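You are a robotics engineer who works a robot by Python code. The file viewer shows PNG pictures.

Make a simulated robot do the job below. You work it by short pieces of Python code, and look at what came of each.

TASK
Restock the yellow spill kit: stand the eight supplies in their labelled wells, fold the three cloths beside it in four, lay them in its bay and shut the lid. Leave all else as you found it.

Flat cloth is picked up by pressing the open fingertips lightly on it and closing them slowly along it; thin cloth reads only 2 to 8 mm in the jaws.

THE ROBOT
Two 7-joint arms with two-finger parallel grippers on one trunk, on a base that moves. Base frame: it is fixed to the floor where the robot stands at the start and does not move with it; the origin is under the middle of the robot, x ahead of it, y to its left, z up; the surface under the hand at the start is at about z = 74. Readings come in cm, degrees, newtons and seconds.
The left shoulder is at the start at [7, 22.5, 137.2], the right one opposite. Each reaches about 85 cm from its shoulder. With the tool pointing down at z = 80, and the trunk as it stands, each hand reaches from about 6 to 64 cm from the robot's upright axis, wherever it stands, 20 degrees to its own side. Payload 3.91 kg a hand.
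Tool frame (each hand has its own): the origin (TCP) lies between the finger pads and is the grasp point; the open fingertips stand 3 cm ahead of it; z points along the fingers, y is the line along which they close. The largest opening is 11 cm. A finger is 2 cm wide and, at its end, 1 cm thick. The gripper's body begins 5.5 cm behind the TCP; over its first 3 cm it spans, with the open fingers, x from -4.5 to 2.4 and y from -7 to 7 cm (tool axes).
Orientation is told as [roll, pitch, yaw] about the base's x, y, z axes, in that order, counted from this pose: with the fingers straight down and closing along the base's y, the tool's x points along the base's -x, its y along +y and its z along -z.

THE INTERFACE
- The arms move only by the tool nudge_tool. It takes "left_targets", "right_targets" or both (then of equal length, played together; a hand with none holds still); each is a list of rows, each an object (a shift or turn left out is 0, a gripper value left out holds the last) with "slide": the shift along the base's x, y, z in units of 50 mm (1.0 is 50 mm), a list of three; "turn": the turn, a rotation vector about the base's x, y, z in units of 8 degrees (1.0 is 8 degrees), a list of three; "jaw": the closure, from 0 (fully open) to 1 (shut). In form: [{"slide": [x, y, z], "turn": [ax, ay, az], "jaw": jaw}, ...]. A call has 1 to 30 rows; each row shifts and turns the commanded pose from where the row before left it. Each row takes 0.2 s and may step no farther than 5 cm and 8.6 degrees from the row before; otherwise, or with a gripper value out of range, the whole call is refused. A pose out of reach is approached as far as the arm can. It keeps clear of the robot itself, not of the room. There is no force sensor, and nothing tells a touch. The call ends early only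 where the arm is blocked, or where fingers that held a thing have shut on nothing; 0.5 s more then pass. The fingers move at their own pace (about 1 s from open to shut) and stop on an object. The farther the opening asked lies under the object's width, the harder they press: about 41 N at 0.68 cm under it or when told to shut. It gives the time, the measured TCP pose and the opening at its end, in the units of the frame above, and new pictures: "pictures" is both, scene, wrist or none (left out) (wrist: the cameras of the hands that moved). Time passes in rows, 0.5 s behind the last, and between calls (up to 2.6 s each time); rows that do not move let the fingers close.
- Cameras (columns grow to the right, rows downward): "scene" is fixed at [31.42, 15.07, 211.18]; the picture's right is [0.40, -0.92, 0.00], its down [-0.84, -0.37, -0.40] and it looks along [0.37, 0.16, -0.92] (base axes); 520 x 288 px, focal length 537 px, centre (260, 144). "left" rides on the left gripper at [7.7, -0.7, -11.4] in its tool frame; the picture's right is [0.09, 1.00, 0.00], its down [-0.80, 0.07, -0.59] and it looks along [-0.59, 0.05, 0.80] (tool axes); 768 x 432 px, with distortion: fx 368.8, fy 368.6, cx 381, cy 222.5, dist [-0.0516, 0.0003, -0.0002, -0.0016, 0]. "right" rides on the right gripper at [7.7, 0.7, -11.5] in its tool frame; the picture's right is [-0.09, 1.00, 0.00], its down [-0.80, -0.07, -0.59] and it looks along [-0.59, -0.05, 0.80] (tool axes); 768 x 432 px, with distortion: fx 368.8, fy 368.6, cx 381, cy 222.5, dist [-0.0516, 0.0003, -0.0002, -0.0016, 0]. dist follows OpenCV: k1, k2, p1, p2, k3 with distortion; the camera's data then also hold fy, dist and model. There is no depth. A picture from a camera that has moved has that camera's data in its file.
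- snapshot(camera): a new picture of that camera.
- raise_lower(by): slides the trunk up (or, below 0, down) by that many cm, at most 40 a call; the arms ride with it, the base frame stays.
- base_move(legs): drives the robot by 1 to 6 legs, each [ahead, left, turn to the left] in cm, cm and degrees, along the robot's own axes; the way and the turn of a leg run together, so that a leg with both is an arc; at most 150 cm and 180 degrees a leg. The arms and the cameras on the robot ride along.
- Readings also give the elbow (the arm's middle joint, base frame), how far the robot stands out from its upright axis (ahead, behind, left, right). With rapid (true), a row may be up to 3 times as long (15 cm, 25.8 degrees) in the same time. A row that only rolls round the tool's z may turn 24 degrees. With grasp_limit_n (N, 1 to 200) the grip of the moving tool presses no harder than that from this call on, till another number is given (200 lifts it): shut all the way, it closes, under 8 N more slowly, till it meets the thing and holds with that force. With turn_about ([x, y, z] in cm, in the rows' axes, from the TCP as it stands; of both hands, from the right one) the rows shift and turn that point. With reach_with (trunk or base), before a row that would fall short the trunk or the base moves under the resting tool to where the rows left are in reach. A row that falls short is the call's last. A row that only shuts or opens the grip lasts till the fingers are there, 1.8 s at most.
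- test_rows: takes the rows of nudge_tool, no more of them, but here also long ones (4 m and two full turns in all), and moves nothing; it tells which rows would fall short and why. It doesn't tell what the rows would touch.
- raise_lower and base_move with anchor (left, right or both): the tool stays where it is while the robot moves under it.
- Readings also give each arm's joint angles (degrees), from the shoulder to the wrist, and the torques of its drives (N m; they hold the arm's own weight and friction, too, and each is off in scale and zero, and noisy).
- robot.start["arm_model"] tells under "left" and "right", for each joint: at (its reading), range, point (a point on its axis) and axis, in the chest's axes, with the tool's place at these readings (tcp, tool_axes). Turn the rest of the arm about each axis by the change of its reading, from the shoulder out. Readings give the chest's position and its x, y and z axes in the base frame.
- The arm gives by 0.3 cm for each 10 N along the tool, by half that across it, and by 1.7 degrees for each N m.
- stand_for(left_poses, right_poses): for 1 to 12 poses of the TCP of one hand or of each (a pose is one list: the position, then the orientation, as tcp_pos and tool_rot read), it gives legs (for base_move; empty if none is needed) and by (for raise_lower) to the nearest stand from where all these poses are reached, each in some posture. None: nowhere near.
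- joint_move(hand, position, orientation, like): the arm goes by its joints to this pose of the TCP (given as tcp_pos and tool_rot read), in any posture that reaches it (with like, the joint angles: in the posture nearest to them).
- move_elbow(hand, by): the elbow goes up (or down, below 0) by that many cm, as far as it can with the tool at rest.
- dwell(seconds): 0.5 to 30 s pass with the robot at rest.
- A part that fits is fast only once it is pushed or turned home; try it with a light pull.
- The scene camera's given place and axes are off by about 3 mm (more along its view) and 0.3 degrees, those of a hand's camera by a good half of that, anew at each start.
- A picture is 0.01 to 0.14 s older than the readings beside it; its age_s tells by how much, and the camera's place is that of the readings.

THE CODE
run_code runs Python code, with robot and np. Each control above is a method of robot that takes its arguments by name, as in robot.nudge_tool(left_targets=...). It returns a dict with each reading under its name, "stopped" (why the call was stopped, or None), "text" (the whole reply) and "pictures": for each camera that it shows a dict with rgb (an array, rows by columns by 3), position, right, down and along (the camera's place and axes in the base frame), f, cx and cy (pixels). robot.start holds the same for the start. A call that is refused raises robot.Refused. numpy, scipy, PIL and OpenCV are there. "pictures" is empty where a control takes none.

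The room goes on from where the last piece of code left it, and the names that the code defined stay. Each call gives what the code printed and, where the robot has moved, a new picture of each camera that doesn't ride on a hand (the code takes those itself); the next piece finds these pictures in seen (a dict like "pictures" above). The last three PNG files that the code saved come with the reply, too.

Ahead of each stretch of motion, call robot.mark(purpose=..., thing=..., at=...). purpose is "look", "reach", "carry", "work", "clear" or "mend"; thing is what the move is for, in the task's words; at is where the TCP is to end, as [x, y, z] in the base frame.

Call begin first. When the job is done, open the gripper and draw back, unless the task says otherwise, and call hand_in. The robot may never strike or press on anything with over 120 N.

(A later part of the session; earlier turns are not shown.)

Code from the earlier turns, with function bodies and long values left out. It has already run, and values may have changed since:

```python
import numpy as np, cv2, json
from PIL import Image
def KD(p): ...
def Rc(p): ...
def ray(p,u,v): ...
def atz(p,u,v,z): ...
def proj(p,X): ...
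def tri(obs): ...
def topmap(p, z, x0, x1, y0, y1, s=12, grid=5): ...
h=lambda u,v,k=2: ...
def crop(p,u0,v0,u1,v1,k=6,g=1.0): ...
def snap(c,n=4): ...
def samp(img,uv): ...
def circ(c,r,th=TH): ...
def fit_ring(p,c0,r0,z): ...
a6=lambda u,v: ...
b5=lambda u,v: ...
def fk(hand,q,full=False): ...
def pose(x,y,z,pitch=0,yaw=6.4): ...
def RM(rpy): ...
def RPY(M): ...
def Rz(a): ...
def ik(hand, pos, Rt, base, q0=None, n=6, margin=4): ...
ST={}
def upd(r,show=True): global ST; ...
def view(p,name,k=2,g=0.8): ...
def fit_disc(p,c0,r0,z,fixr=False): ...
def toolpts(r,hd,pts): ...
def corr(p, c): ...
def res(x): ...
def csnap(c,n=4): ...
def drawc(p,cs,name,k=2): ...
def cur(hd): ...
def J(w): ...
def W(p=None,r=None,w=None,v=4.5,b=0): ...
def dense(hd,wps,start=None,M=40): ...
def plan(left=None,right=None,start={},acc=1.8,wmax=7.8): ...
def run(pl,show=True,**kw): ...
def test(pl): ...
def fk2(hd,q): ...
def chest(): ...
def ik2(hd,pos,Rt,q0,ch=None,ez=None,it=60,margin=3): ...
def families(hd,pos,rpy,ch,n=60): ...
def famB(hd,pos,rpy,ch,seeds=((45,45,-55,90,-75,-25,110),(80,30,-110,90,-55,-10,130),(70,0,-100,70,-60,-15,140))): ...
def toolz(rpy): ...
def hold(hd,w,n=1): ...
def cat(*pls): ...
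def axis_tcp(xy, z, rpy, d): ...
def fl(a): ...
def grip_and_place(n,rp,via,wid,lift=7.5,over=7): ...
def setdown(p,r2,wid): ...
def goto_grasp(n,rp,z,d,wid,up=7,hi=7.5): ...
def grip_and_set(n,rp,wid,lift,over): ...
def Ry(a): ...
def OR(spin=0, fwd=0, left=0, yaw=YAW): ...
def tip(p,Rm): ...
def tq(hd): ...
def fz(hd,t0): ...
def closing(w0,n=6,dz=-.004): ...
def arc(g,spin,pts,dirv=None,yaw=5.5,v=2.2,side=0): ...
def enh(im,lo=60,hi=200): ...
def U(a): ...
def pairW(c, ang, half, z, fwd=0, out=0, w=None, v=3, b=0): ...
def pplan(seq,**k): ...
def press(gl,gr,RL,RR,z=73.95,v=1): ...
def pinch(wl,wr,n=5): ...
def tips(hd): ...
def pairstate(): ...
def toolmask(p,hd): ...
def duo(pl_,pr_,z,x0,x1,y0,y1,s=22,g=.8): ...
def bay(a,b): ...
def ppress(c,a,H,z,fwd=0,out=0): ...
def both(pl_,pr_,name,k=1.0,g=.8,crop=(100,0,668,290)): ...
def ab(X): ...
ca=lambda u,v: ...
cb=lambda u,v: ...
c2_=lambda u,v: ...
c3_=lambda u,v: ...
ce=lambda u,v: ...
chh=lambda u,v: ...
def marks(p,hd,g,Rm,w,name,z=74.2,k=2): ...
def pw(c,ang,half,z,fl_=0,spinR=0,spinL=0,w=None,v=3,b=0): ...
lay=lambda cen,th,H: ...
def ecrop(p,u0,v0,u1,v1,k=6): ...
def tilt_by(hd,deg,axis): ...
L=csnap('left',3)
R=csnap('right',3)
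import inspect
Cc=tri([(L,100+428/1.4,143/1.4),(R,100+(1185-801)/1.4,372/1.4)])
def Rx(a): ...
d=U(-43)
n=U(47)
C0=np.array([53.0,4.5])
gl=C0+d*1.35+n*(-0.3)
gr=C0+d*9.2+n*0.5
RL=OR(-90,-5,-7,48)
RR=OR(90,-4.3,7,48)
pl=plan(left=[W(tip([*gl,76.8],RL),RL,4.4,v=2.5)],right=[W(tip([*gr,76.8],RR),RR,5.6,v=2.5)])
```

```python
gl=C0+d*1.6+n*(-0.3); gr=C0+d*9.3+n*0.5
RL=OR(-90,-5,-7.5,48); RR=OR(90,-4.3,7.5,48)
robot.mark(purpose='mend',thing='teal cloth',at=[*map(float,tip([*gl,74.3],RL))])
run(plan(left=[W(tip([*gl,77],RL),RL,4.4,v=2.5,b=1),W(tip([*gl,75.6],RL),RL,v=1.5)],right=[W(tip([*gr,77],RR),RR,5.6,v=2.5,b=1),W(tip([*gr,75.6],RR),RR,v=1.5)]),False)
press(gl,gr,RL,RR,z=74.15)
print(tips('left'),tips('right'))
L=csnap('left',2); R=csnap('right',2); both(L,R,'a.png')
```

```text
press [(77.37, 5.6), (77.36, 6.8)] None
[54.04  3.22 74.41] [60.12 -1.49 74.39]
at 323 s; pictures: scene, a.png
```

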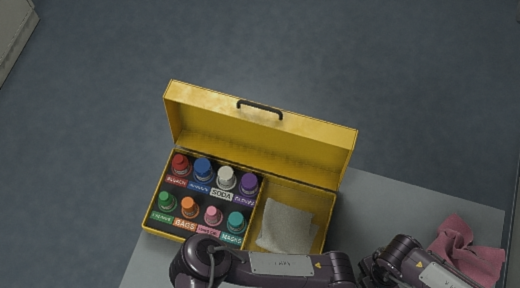

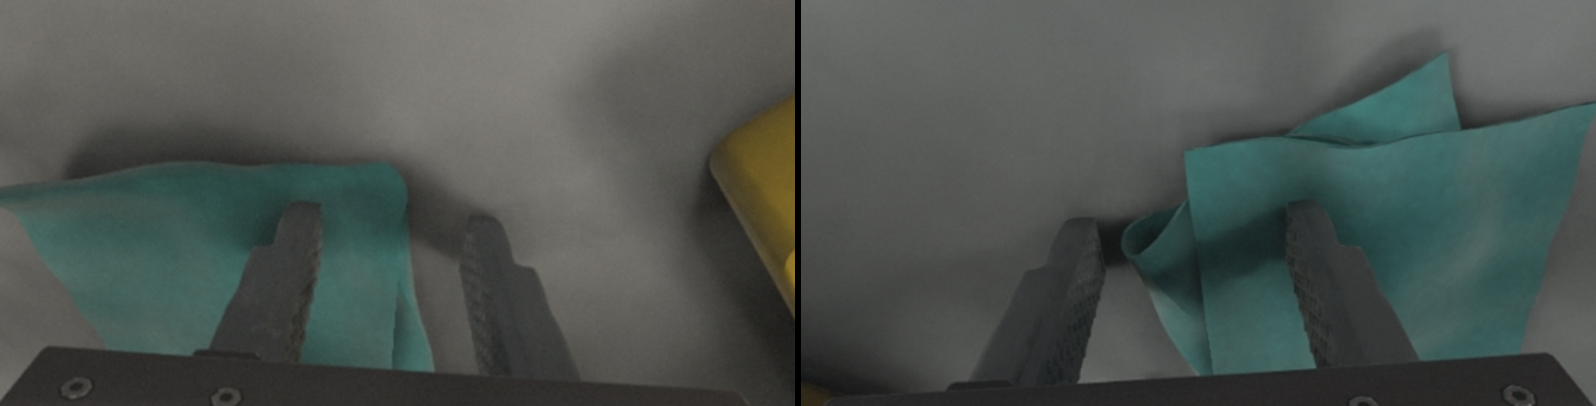

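```python
pinch(4.4,5.6,6)
L=csnap('left',2); R=csnap('right',2); both(L,R,'a.png')
print(tips('left'),tips('right'))
```

```text
pinch 0.88 0.82 7.9 None
[53.97  3.15 74.38] [60.08 -1.5  74.47]
at 331 s; pictures: scene, a.png
```

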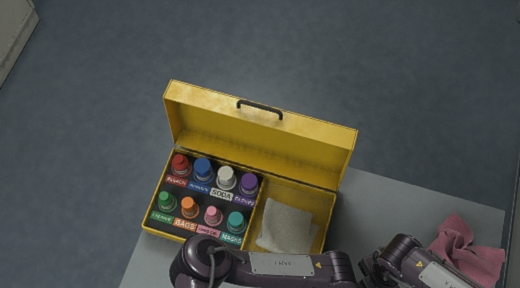

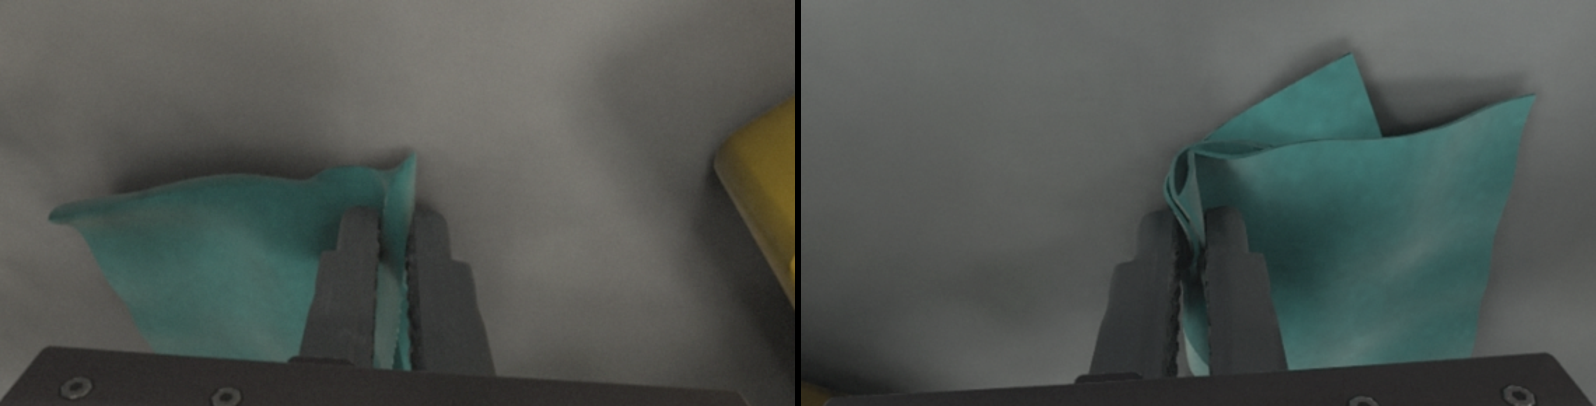

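```python
c,a,H=pairstate(); print(c,a,H)
robot.mark(purpose='carry',thing='teal cloth',at=[*map(float,c-U(a)*3),93.0])
pl=pplan([pairW(c-U(a)*0.5,a,H,77,-2,8,v=2,b=1),pairW(c-U(a)*3,a,H+.1,90,0,10,v=3.5)])
print(test(pl)[:100]); run(pl,False)
print(ST['left_opening'],ST['right_opening'])
L=csnap('left',3); R=csnap('right',3); both(L,R,'a.png',k=1.0,crop=(100,0,668,290))
```

```text
[57.02  0.82] 52.70278110285079 3.8374601255890464
7 rows: every row is in reach
every row is in reach
0.27 0.41
at 333 s; pictures: scene, a.png
```

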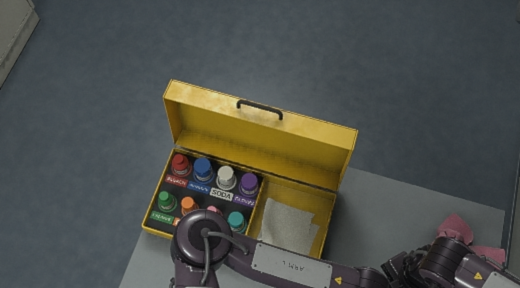

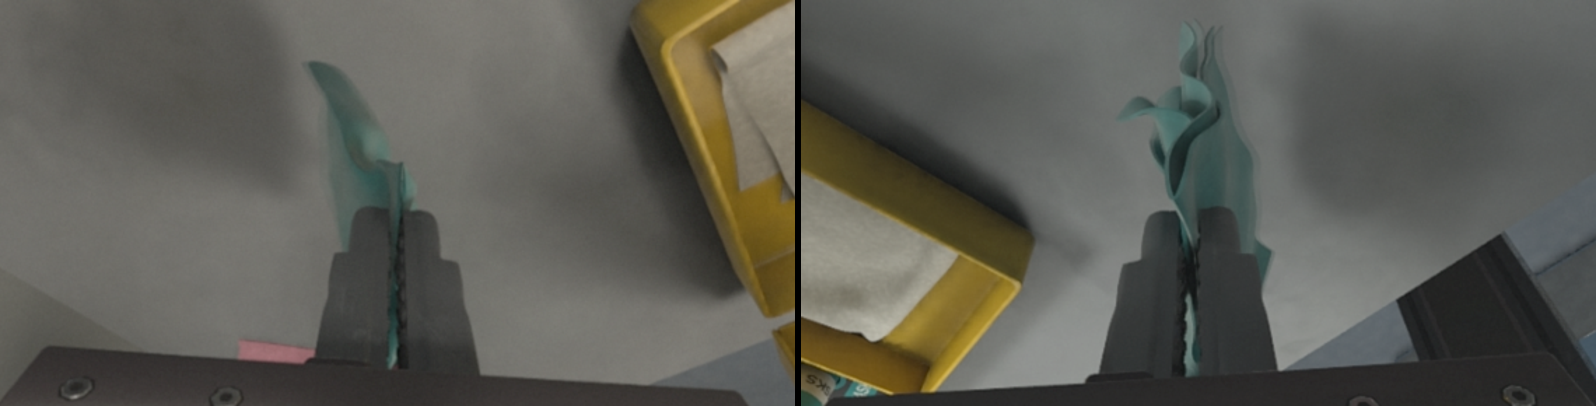

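```python
L=csnap('left',4); R=csnap('right',4)
a_=ecrop(L,290,20,450,220,5); b_=ecrop(R,300,0,460,220,5)
im=Image.new('RGB',(a_.width+b_.width+6,b_.height)); im.paste(a_,(0,0)); im.paste(b_,(a_.width+6,0)); im.save('a.png')
print(ST['left_opening'],ST['right_opening'],L['position'],R['position'],tips('left'),tips('right'))
```

```text
0.27 0.41 [ 43.43   6.45 102.87] [ 65.68 -10.8  102.51] [52.2   0.86 89.8 ] [58.29 -3.98 89.66]
at 333 s; pictures: a.png
```

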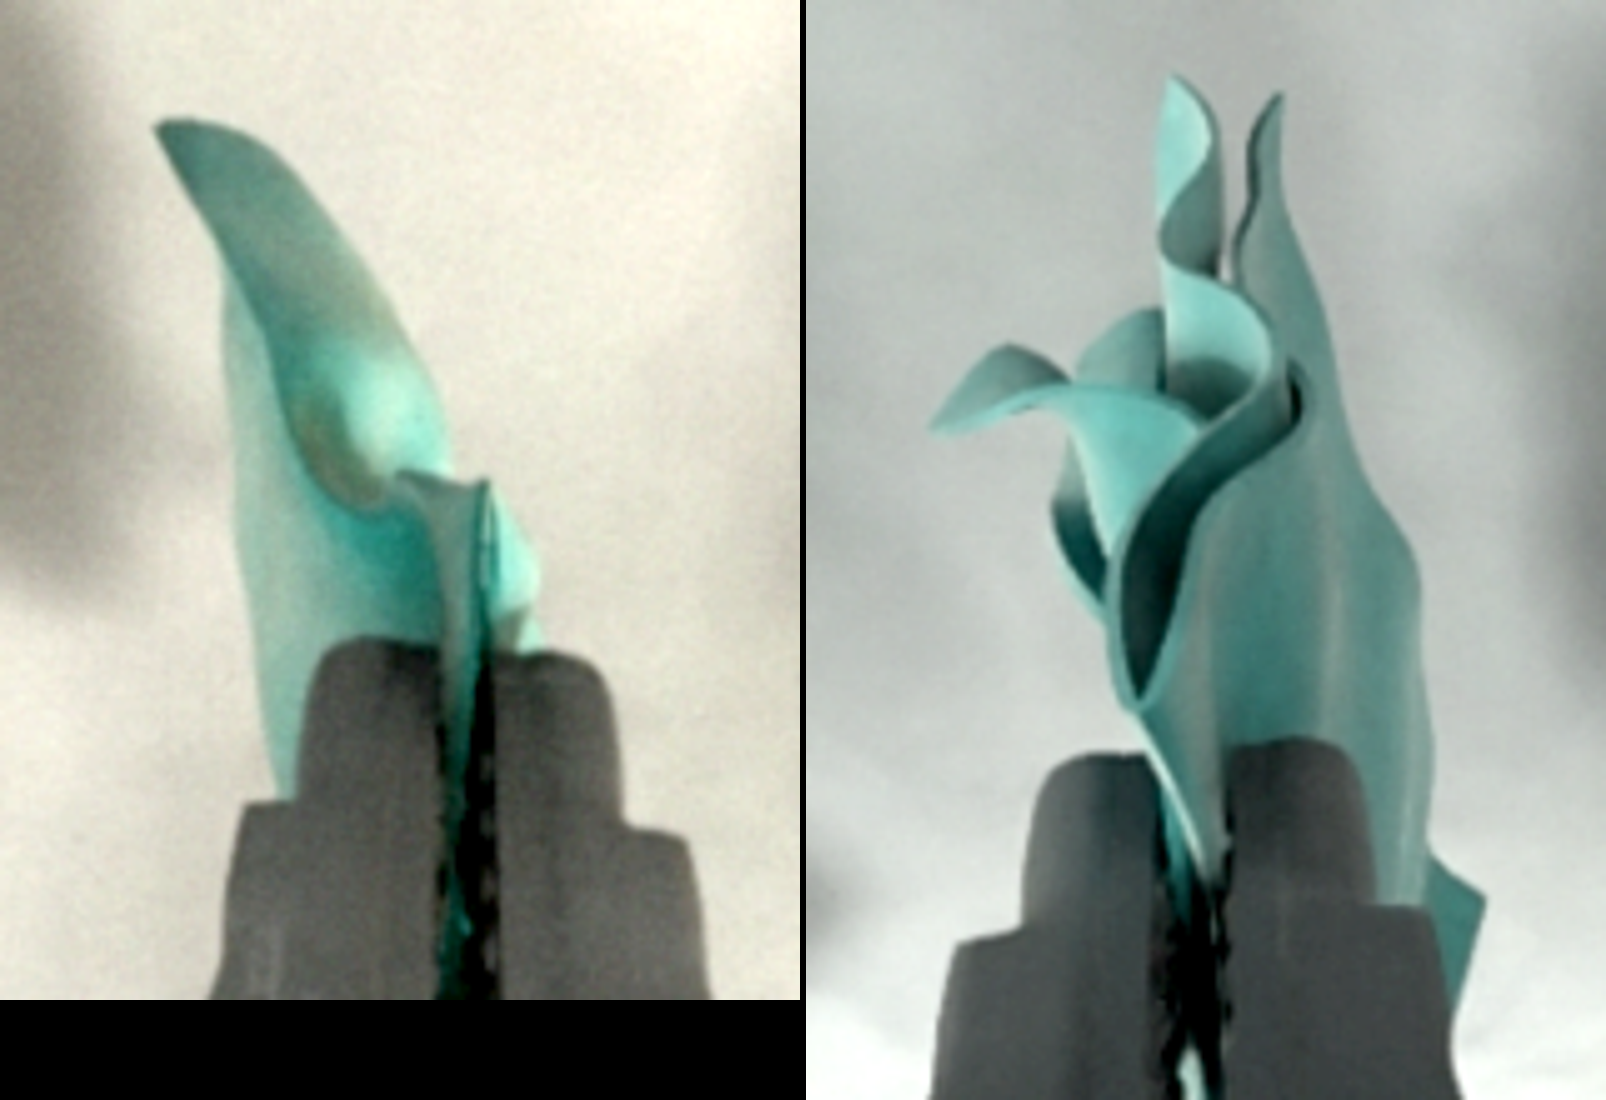

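```python
c,a,H=pairstate(); 
def loc(X): X=np.array(X); return np.array([(X[:2]-c)@U(a-90),(X[:2]-c)@U(a),X[2]]).round(1)
for nm,(u,v) in dict(L1=(1280,95),L2=(1175,75),L3=(935,430),L3b=(1010,345),L4=(1150,310),sp1=(1135,705),sp2=(1100,600),far=(1483,893)).items():
    u=300+(u-806)/5; v=v/5
    print(nm,[tuple(loc(atz(R,u,v,z))) for z in (78,80,83,86,89)])
print(loc(tri([(L,290+160/5,20+125/5),(R,300+(1483-806)/5,893/5)])[0]),tri([(L,290+160/5,20+125/5),(R,300+(1483-806)/5,893/5)]))
```

```text
L1 [(np.float64(6.3), np.float64(-1.3), np.float64(78.0)), (np.float64(6.9), np.float64(-1.3), np.float64(80.0)), (np.float64(7.8), np.float64(-1.2), np.float64(83.0)), (np.float64(8.8), np.float64(-1.1), np.float64(86.0)), (np.float64(9.7), np.float64(-1.1), np.float64(89.0))]
L2 [(np.float64(6.6), np.float64(-0.1), np.float64(78.0)), (np.float64(7.2), np.float64(-0.1), np.float64(80.0)), (np.float64(8.1), np.float64(-0.2), np.float64(83.0)), (np.float64(9.0), np.float64(-0.3), np.float64(86.0)), (np.float64(9.9), np.float64(-0.4), np.float64(89.0))]
L3 [(np.float64(2.2), np.float64(3.6), np.float64(78.0)), (np.float64(3.2), np.float64(3.3), np.float64(80.0)), (np.float64(4.6), np.float64(2.8), np.float64(83.0)), (np.float64(6.0), np.float64(2.2), np.float64(86.0)), (np.float64(7.5), np.float64(1.7), np.float64(89.0))]
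L3b [(np.float64(3.3), np.float64(2.4), np.float64(78.0)), (np.float64(4.2), np.float64(2.2), np.float64(80.0)), (np.float64(5.5), np.float64(1.8), np.float64(83.0)), (np.float64(6.8), np.float64(1.4), np.float64(86.0)), (np.float64(8.1), np.float64(1.0), np.float64(89.0))]
L4 [(np.float64(3.7), np.float64(0.5), np.float64(78.0)), (np.float64(4.5), np.float64(0.4), np.float64(80.0)), (np.float64(5.8), np.float64(0.3), np.float64(83.0)), (np.float64(7.0), np.float64(0.1), np.float64(86.0)), (np.float64(8.3), np.float64(-0.0), np.float64(89.0))]
sp1 [(np.float64(-2.5), np.float64(1.3), np.float64(78.0)), (np.float64(-1.2), np.float64(1.1), np.float64(80.0)), (np.float64(0.8), np.float64(0.9), np.float64(83.0)), (np.float64(2.8), np.float64(0.6), np.float64(86.0)), (np.float64(4.9), np.float64(0.4), np.float64(89.0))]
sp2 [(np.float64(-0.6), np.float64(1.6), np.float64(78.0)), (np.float64(0.6), np.float64(1.4), np.float64(80.0)), (np.float64(2.3), np.float64(1.2), np.float64(83.0)), (np.float64(4.1), np.float64(0.9), np.float64(86.0)), (np.float64(5.9), np.float64(0.6), np.float64(89.0))]
far [(np.float64(-6.8), np.float64(-4.3), np.float64(78.0)), (np.float64(-5.1), np.float64(-4.0), np.float64(80.0)), (np.float64(-2.5), np.float64(-3.6), np.float64(83.0)), (np.float64(-0.0), np.float64(-3.1), np.float64(86.0)), (np.float64(2.5), np.float64(-2.7), np.float64(89.0))]
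[-5.2 -4.  79.9] (array([48.7 , -1.46, 79.87]), [array([-0.7, -0. ]), array([-0.6, -0. ])])
at 333 s; pictures: none, as the robot has not moved
```

```python
c,a,H=pairstate(); H=3.98; th=20; e=np.array([44.5,-9.5])
robot.mark(purpose='mend',thing='teal cloth',at=[44.5,-9.5,78.0])
seq=[pairW(e+U(th)*19.5,th+5,H,89.3,6,10,v=3,b=1),pairW(e+U(th)*17,th,H,85.3,10,10,v=2,b=1),pairW(e+U(th)*8.5,th,H,81,14,9,v=2.2,b=1),pairW(e+U(th)*1.5,th,H,76.2,16,8,v=2.2,b=1),pairW(e,th,H,75.2,16,8,v=1.5)]
pl=pplan(seq); t_=test(pl); print(t_[:200])
if t_.count('every row')>=2:
    run(pl,False); print(ST['left_opening'],ST['right_opening'],tips('left'),tips('right'))
    L=csnap('left',3); R=csnap('right',3); both(L,R,'a.png',k=.8,crop=(0,0,768,300)); duo(L,R,74.5,38,64,-22,6,s=26).save('b.png')
```

```text
18 rows: every row is in reach
every row is in reach
at 333 s; pictures: scene
```

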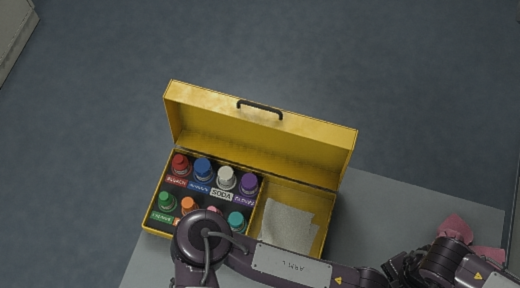

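```python
run(pl,False); print(ST['left_opening'],ST['right_opening'],tips('left'),tips('right'))
L=csnap('left',3); R=csnap('right',3); both(L,R,'a.png',k=.75,crop=(0,0,768,300)); duo(L,R,74.5,38,64,-22,6,s=26).save('b.png')
```

```text
0.27 0.41 [43.28 -5.88 75.41] [ 45.98 -13.23  75.25]
at 337 s; pictures: scene, a.png, b.png
```

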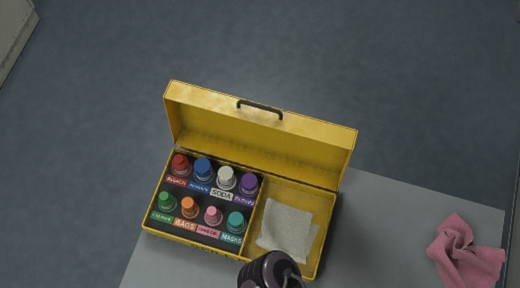

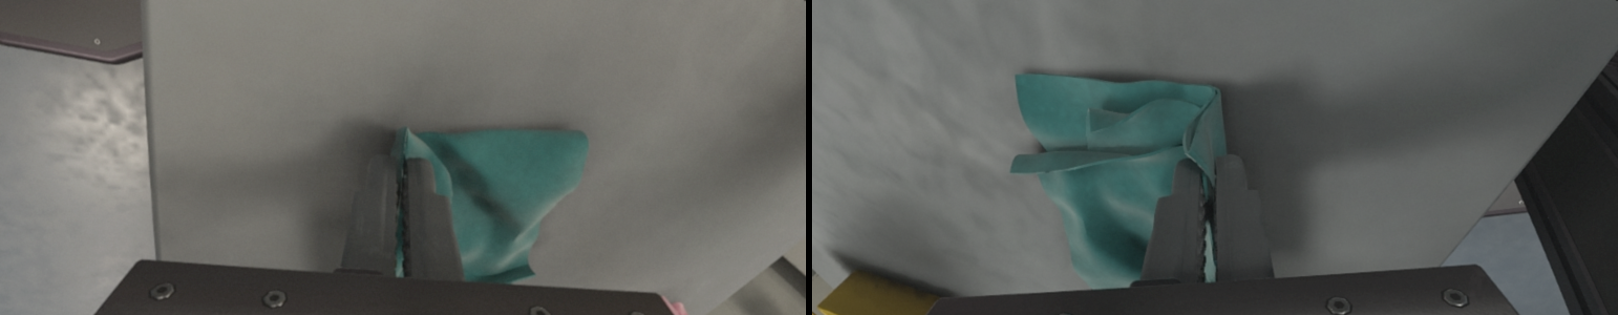

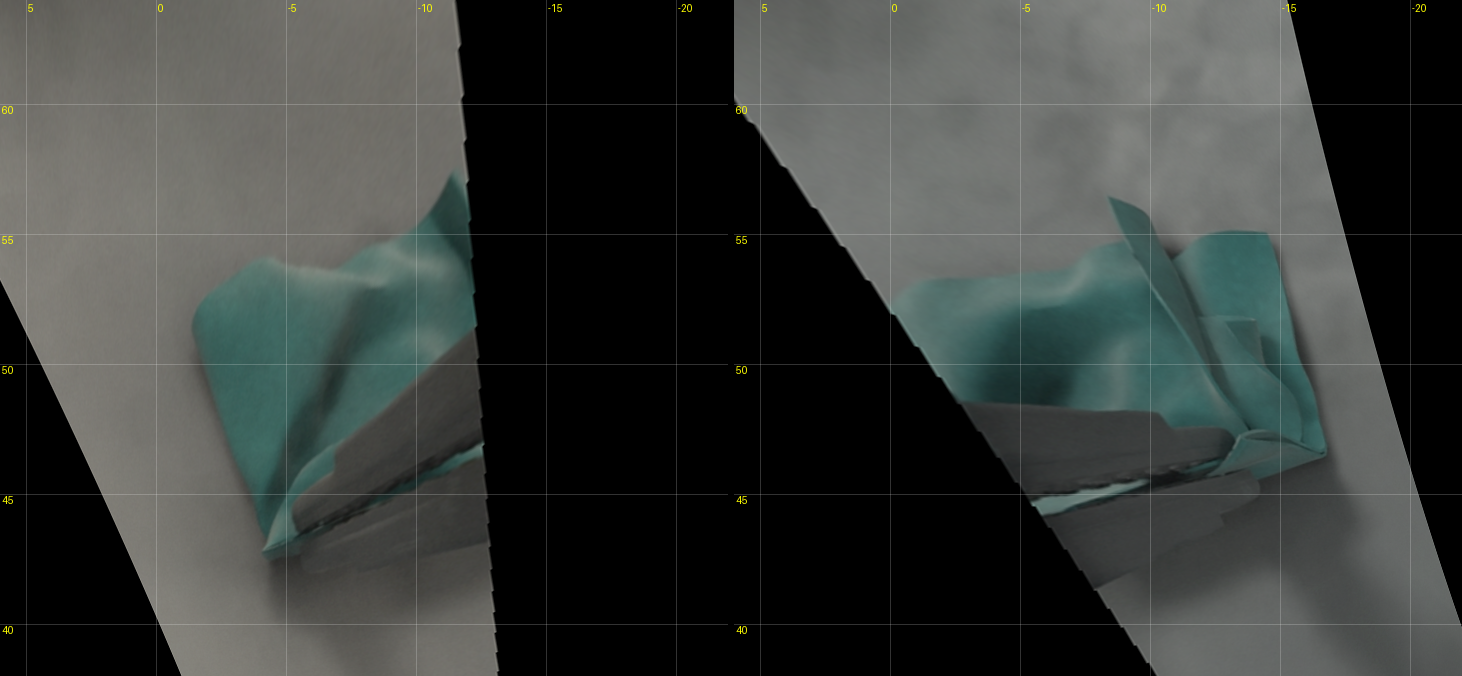

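```python
ecrop(R,170,50,420,280,5).save('a.png'); ecrop(L,360,100,590,280,5).save('b.png')
```

```text
at 337 s; pictures: a.png, b.png
```

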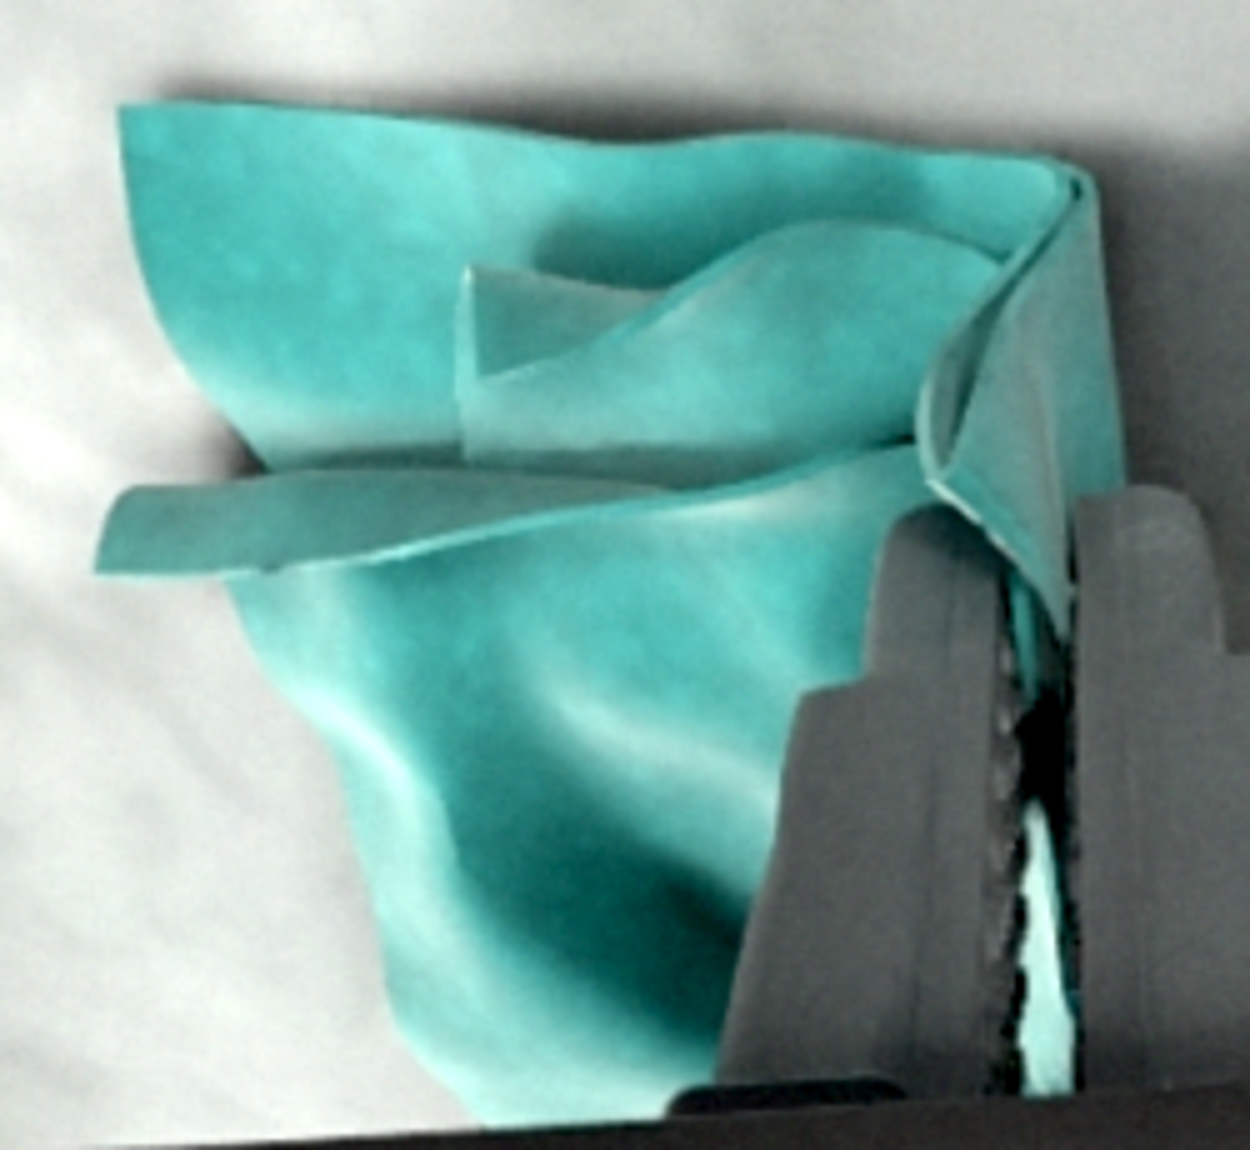

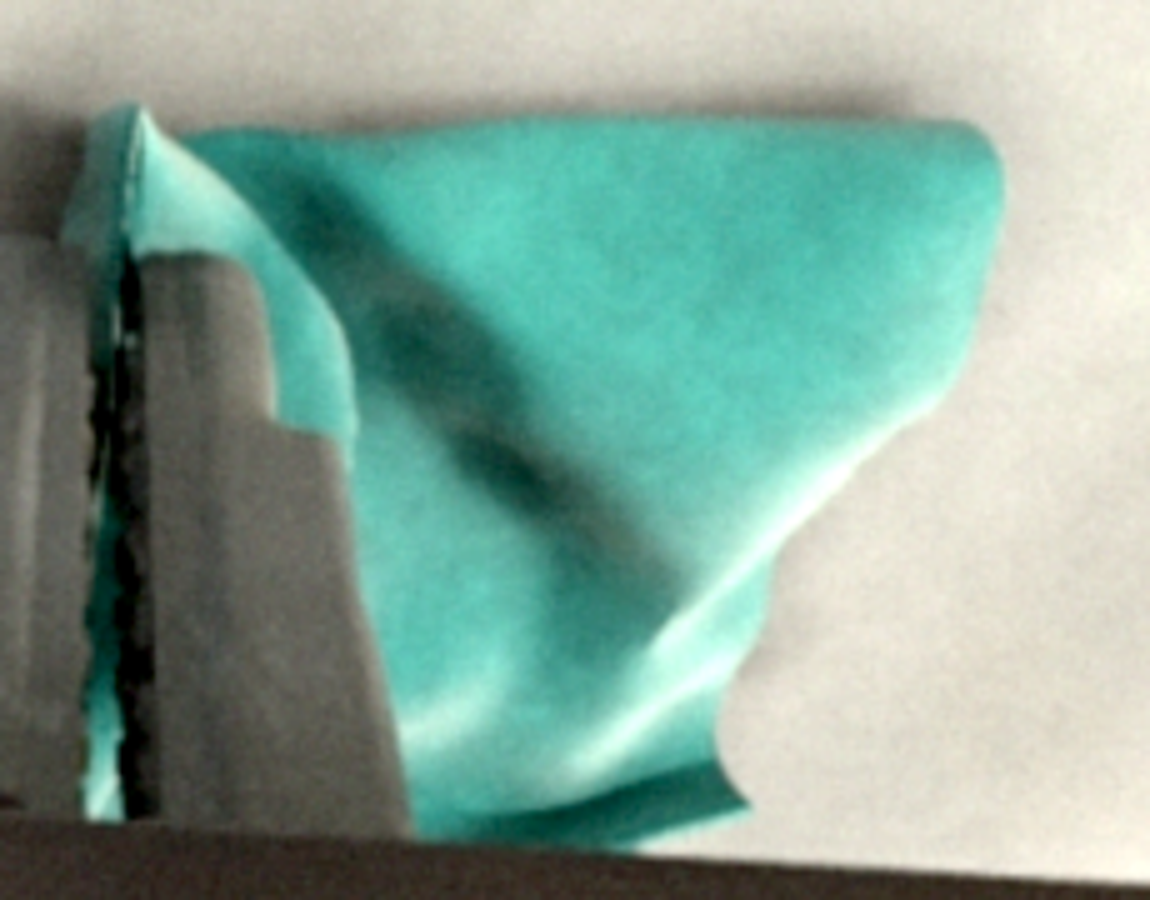

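```python
print(tri([(L,360+748/5,100+805/5),(R,170+97/5,50+572/5)]))
c,a,H=pairstate()
robot.mark(purpose='mend',thing='teal cloth',at=[55,-10.5,86.0])
run(dict(left_targets=[{'jaw':J(2.4)}],right_targets=[{'jaw':J(2.4)}]),False)
u1=pairW(c-U(a)*.8,a,H,80,12,8,v=2.5,b=1)
RL=OR(-90,0,-12,10); RR=OR(0,0,0,20)
pl=plan(left=[u1[0],W(tip([47,3,85],OR(-90,6,-10,15)),OR(-90,6,-10,15),3.6,b=1),W(tip([53,6,86],RL),RL,3.6)],
        right=[u1[1],W(tip([49,-14,83],OR(60,8,0,20)),OR(60,8,0,20),3.6,b=1),W(tip([55,-10.5,82],RR),RR,3.6)])
t_=test(pl)
if 'every row' in t_:
    run(pl,False)
    L=csnap('left',3); R=csnap('right',3); both(L,R,'a.png'); duo(L,R,74.5,38,64,-22,6,s=26).save('b.png')
```

```text
(array([ 55.11, -10.06,  75.88]), [array([0.3, 0.2]), array([ 0.4, -0.2])])
16 rows: every row is in reach
at 347 s; pictures: scene, a.png, b.png
```

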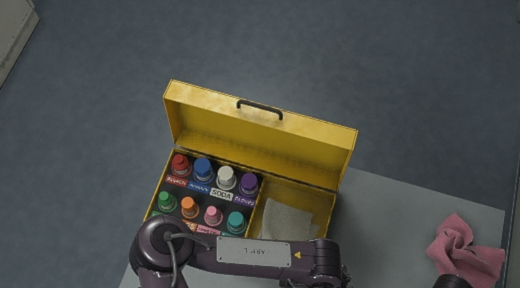

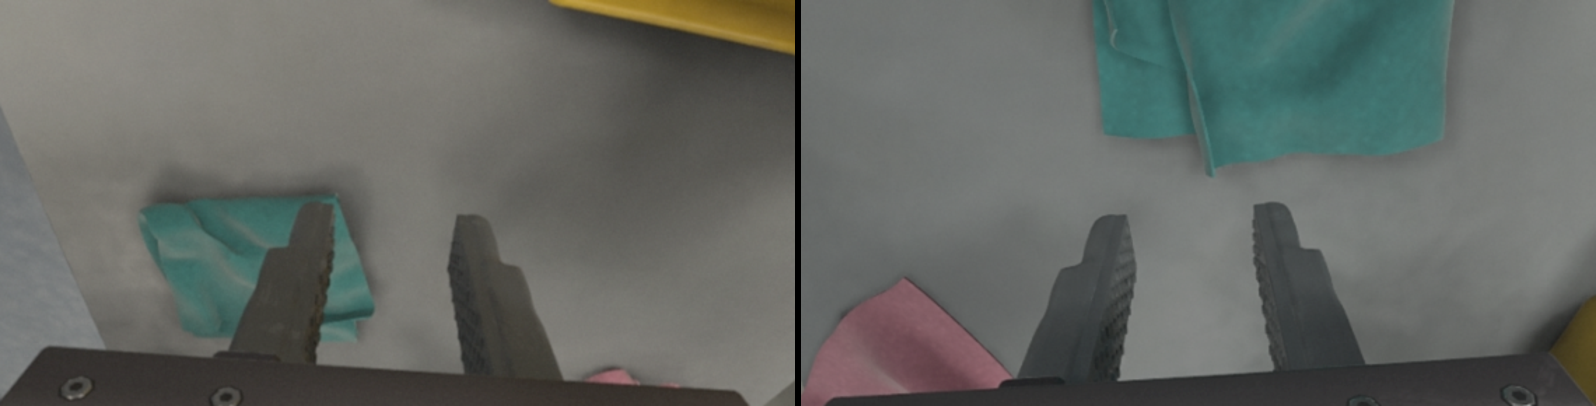

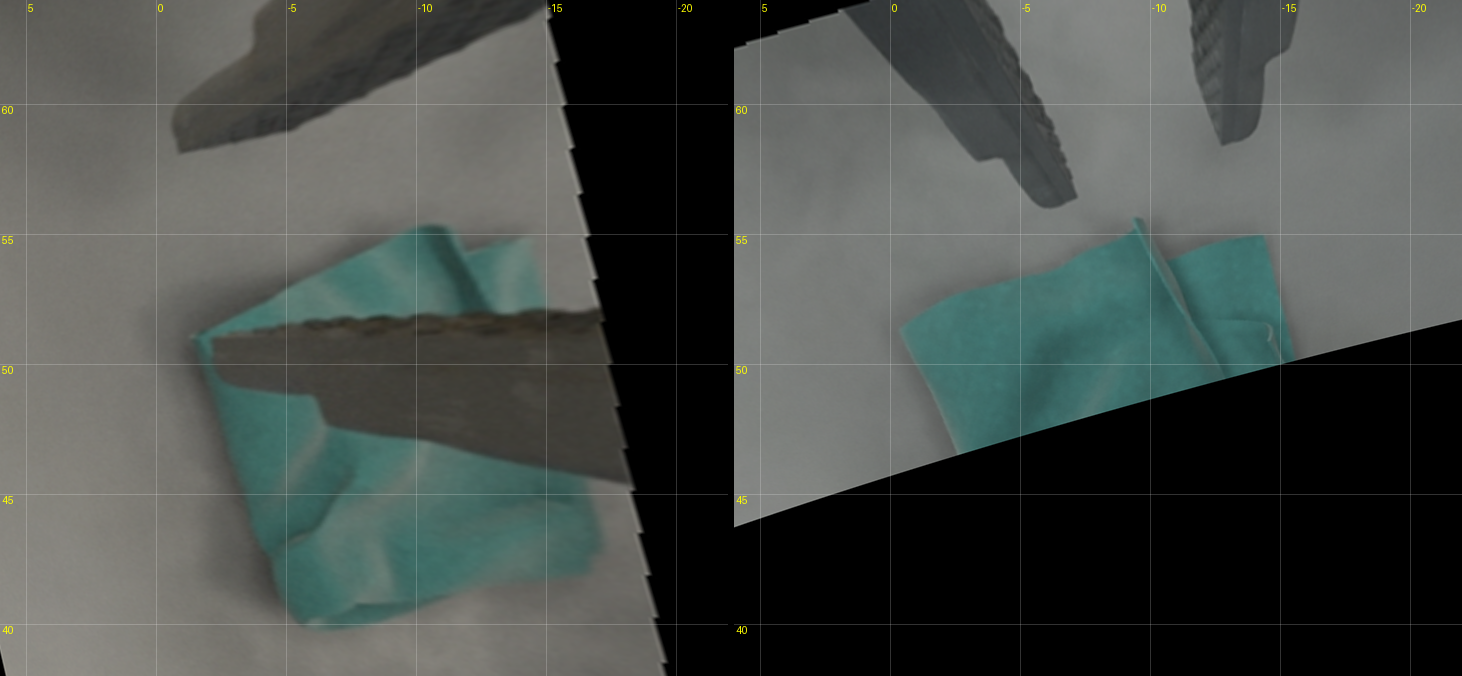

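```python
X,e_=tri([(R,394.3,125.7),(L,365.7,222.9)]); print(X,e_)
g=X[:2]-U(25)*1.05+U(-65)*0.1; RR=OR(0,0,0,24)
robot.mark(purpose='mend',thing='teal cloth',at=[*map(float,g),77.5])
run(plan(right=[W(tip([*g,77.5],RR),RR,3.0,v=2.5,b=1),W(tip([*g,74.5],RR),RR,v=1.5)]),False)
print(tips('right'))
R=csnap('right',2); L=csnap('left',2); both(L,R,'a.png')
```

```text
[55.11 -9.52 75.59] [array([ 0.4, -1. ]), array([0.5, 0.3])]
[ 54.18 -10.05  74.5 ]
at 349 s; pictures: scene, a.png
```

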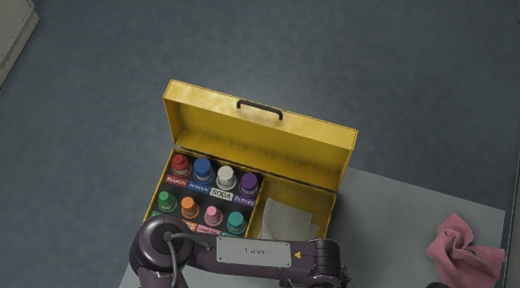

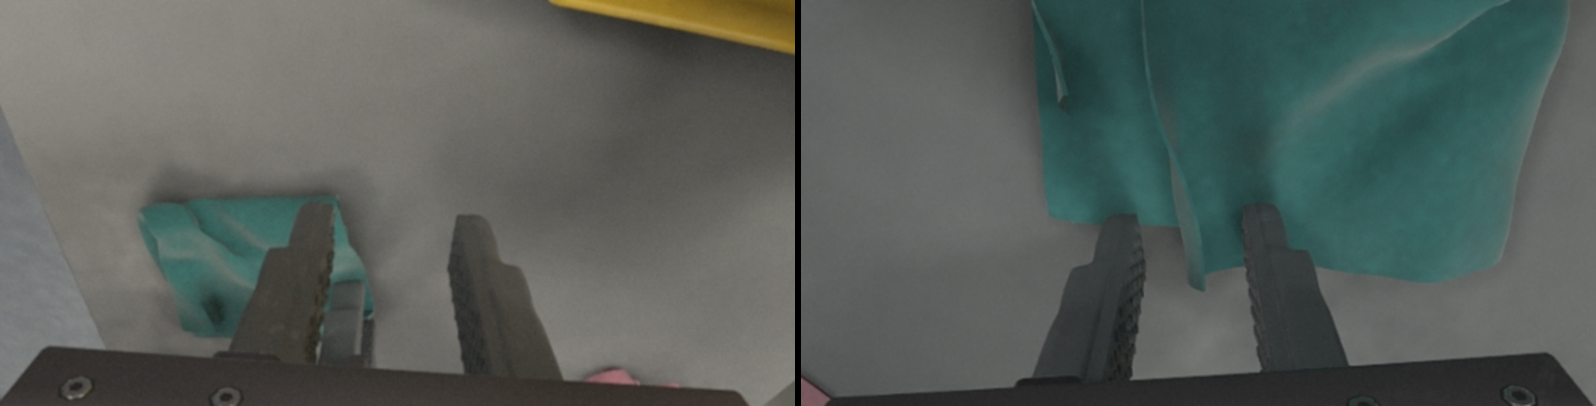

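```python
run(dict(right_targets=[{'slide':[0,0,-.035],'jaw':J(2)},{'jaw':J(1)},{'jaw':1},{},{}]),False); print(ST['right_opening'],tips('right'))
run(plan(right=[W(tip([g[0]-.5,g[1]+1,80],RR),RR,v=2)]),False); print(ST['right_opening'],ST['stopped'])
R=csnap('right',2); L=csnap('left',2); both(L,R,'a.png')
```

```text
0.2 [ 54.21 -10.03  74.38]
0.2 None
at 357 s; pictures: scene, a.png
```

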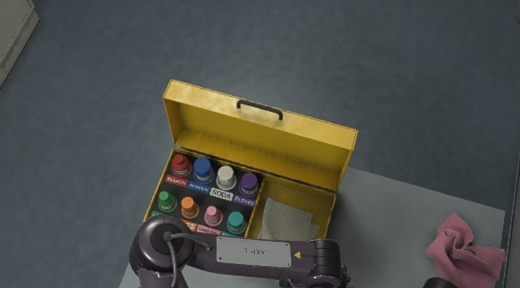

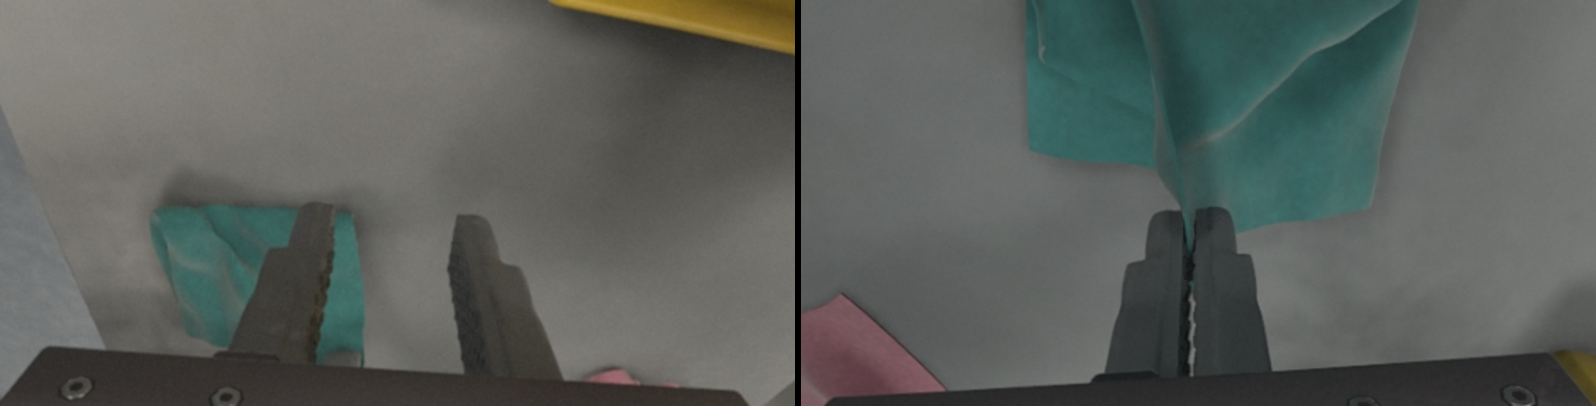

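```python
RR1=OR(40,0,8,10); RR2=OR(90,5,25,5); RL2=OR(-90,0,-40,5)
robot.mark(purpose='mend',thing='teal cloth',at=[50,-12,114.0])
pl=plan(right=[W(tip([52,-10,92],RR1),RR1,v=3.5,b=1),W(tip([51,-12,111.5],RR2),RR2,v=3.5)],
        left=[W(tip([51,8,89],OR(-90,0,-25,8)),OR(-90,0,-25,8),b=1),W(tip([50,6,93],RL2),RL2)])
t_=test(pl); print(t_[:400])
if 'every row' in t_:
    run(pl,False); print(ST['right_opening'],{k:np.round(v,1) for k,v in ST.items() if 'elbow' in k or 'joint a' in k})
    L=csnap('left',2); R=csnap('right',2); L=csnap('left',3); R=csnap('right',3); view(L,'a.png'); view(R,'b.png')
```

```text
12 rows: every row is in reach
every row is in reach
0.2 {'left_joint angles': array([  83.7,   63.2, -106.3,  123.8,  -39.7,    7.8,   55.6]), 'left_elbow': array([ 30.6,  46. , 124.7]), 'right_joint angles': array([108.6,  66.2, -82.7, 137.1, -73.7,  23.5,  82.9]), 'right_elbow': array([ 39.3, -51.2, 131.6])}
at 362 s; pictures: scene, a.png, b.png
```

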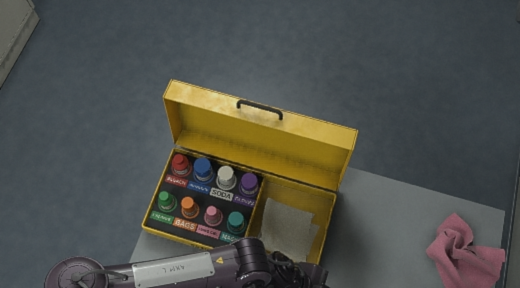

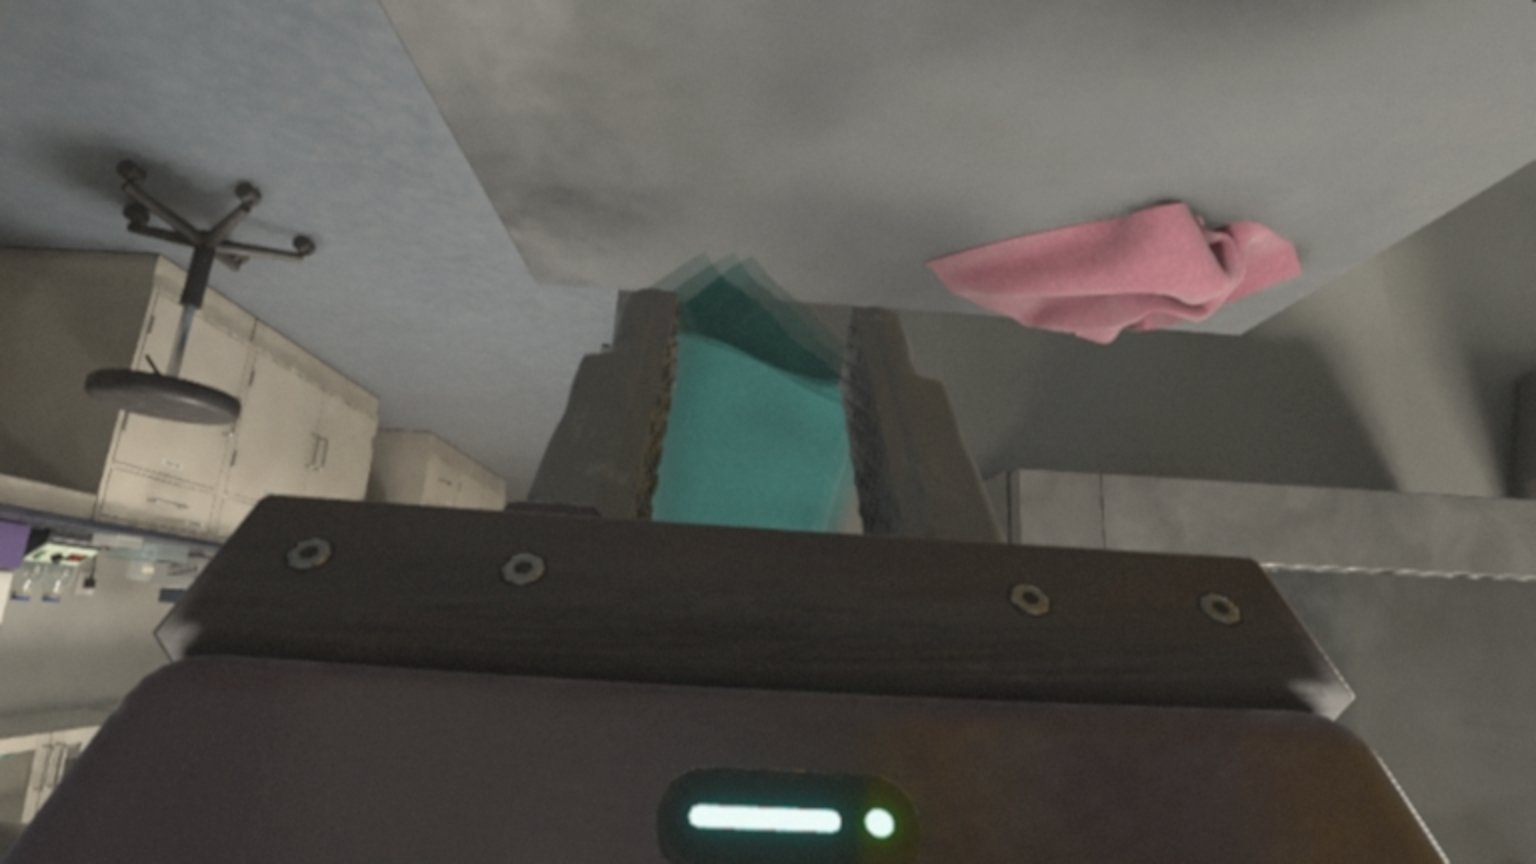

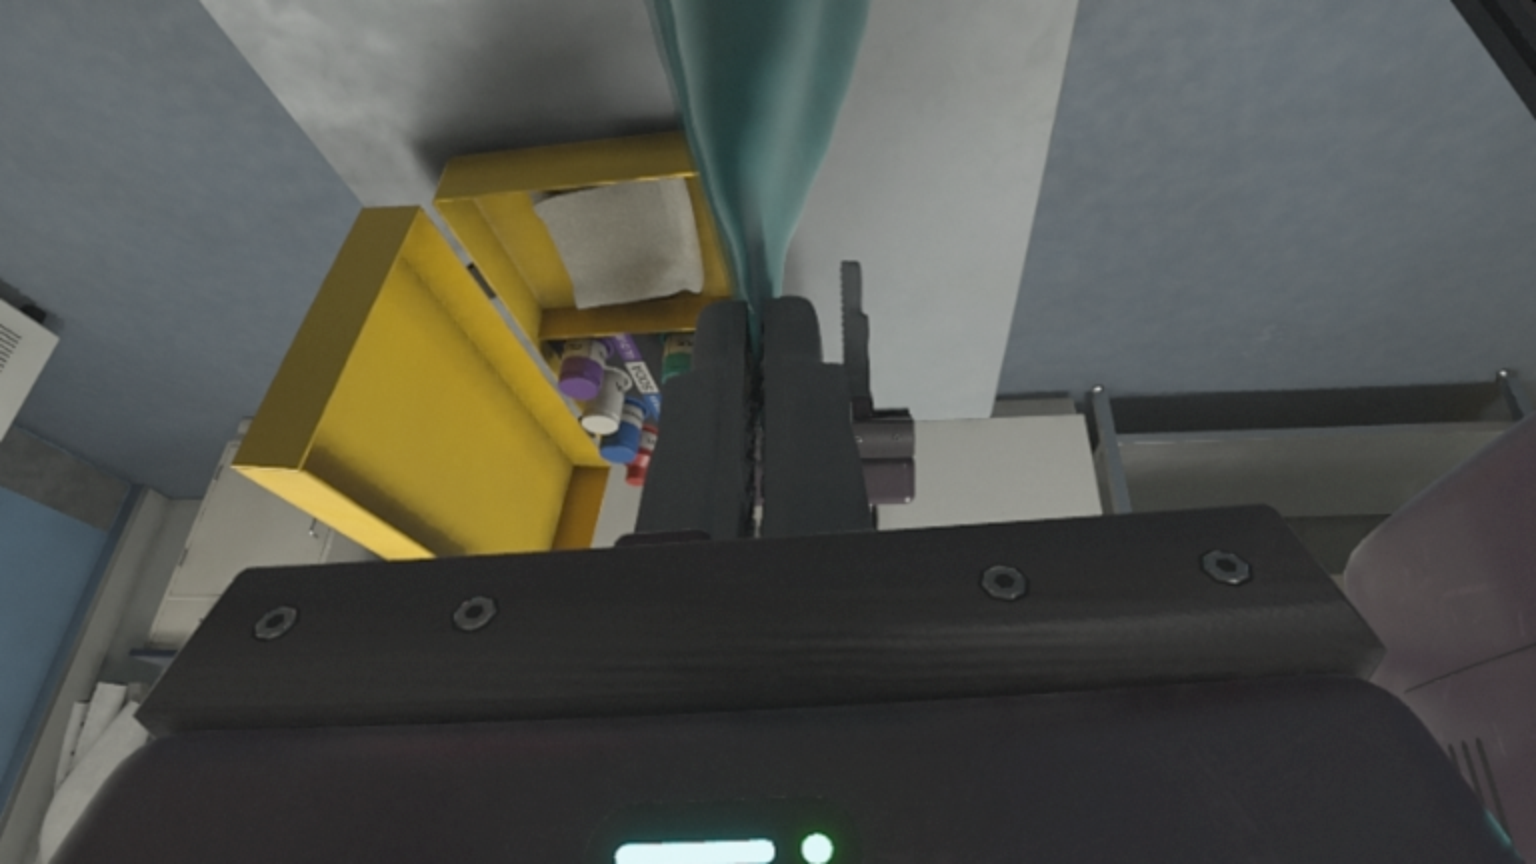

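```python
L=csnap('left',3); R=csnap('right',3)
print(L['position'],R['position'],tips('right'),tips('left'))
def aty(p,u,v,y):
    A=atz(p,u,v,p['position'][2]-1); o=np.array(p['position']); d=A-o; return o+d*(y-o[1])/d[1]
for uv in[(360,130),(345,167),(415,190)]: print(aty(L,*uv,-12).round(1))
print(proj(L,np.array([[51,-12,z] for z in(76,80,85,90,95,100)])).round(0))
ecrop(L,280,90,480,280,5).save('a.png'); ecrop(R,280,0,480,180,5).save('b.png')
```

```text
[47.76 21.28 99.31] [ 49.93 -25.08 121.22] [ 51.   -11.96 111.51] [49.98  5.99 93.05]
[ 49.9 -12.   81.9]
[ 48.8 -12.   86. ]
[ 55.7 -12.   87.5]
[[374.  80.]
 [372. 114.]
 [369. 160.]
 [365. 210.]
 [362. 262.]
 [358. 319.]]
at 366 s; pictures: a.png, b.png
```

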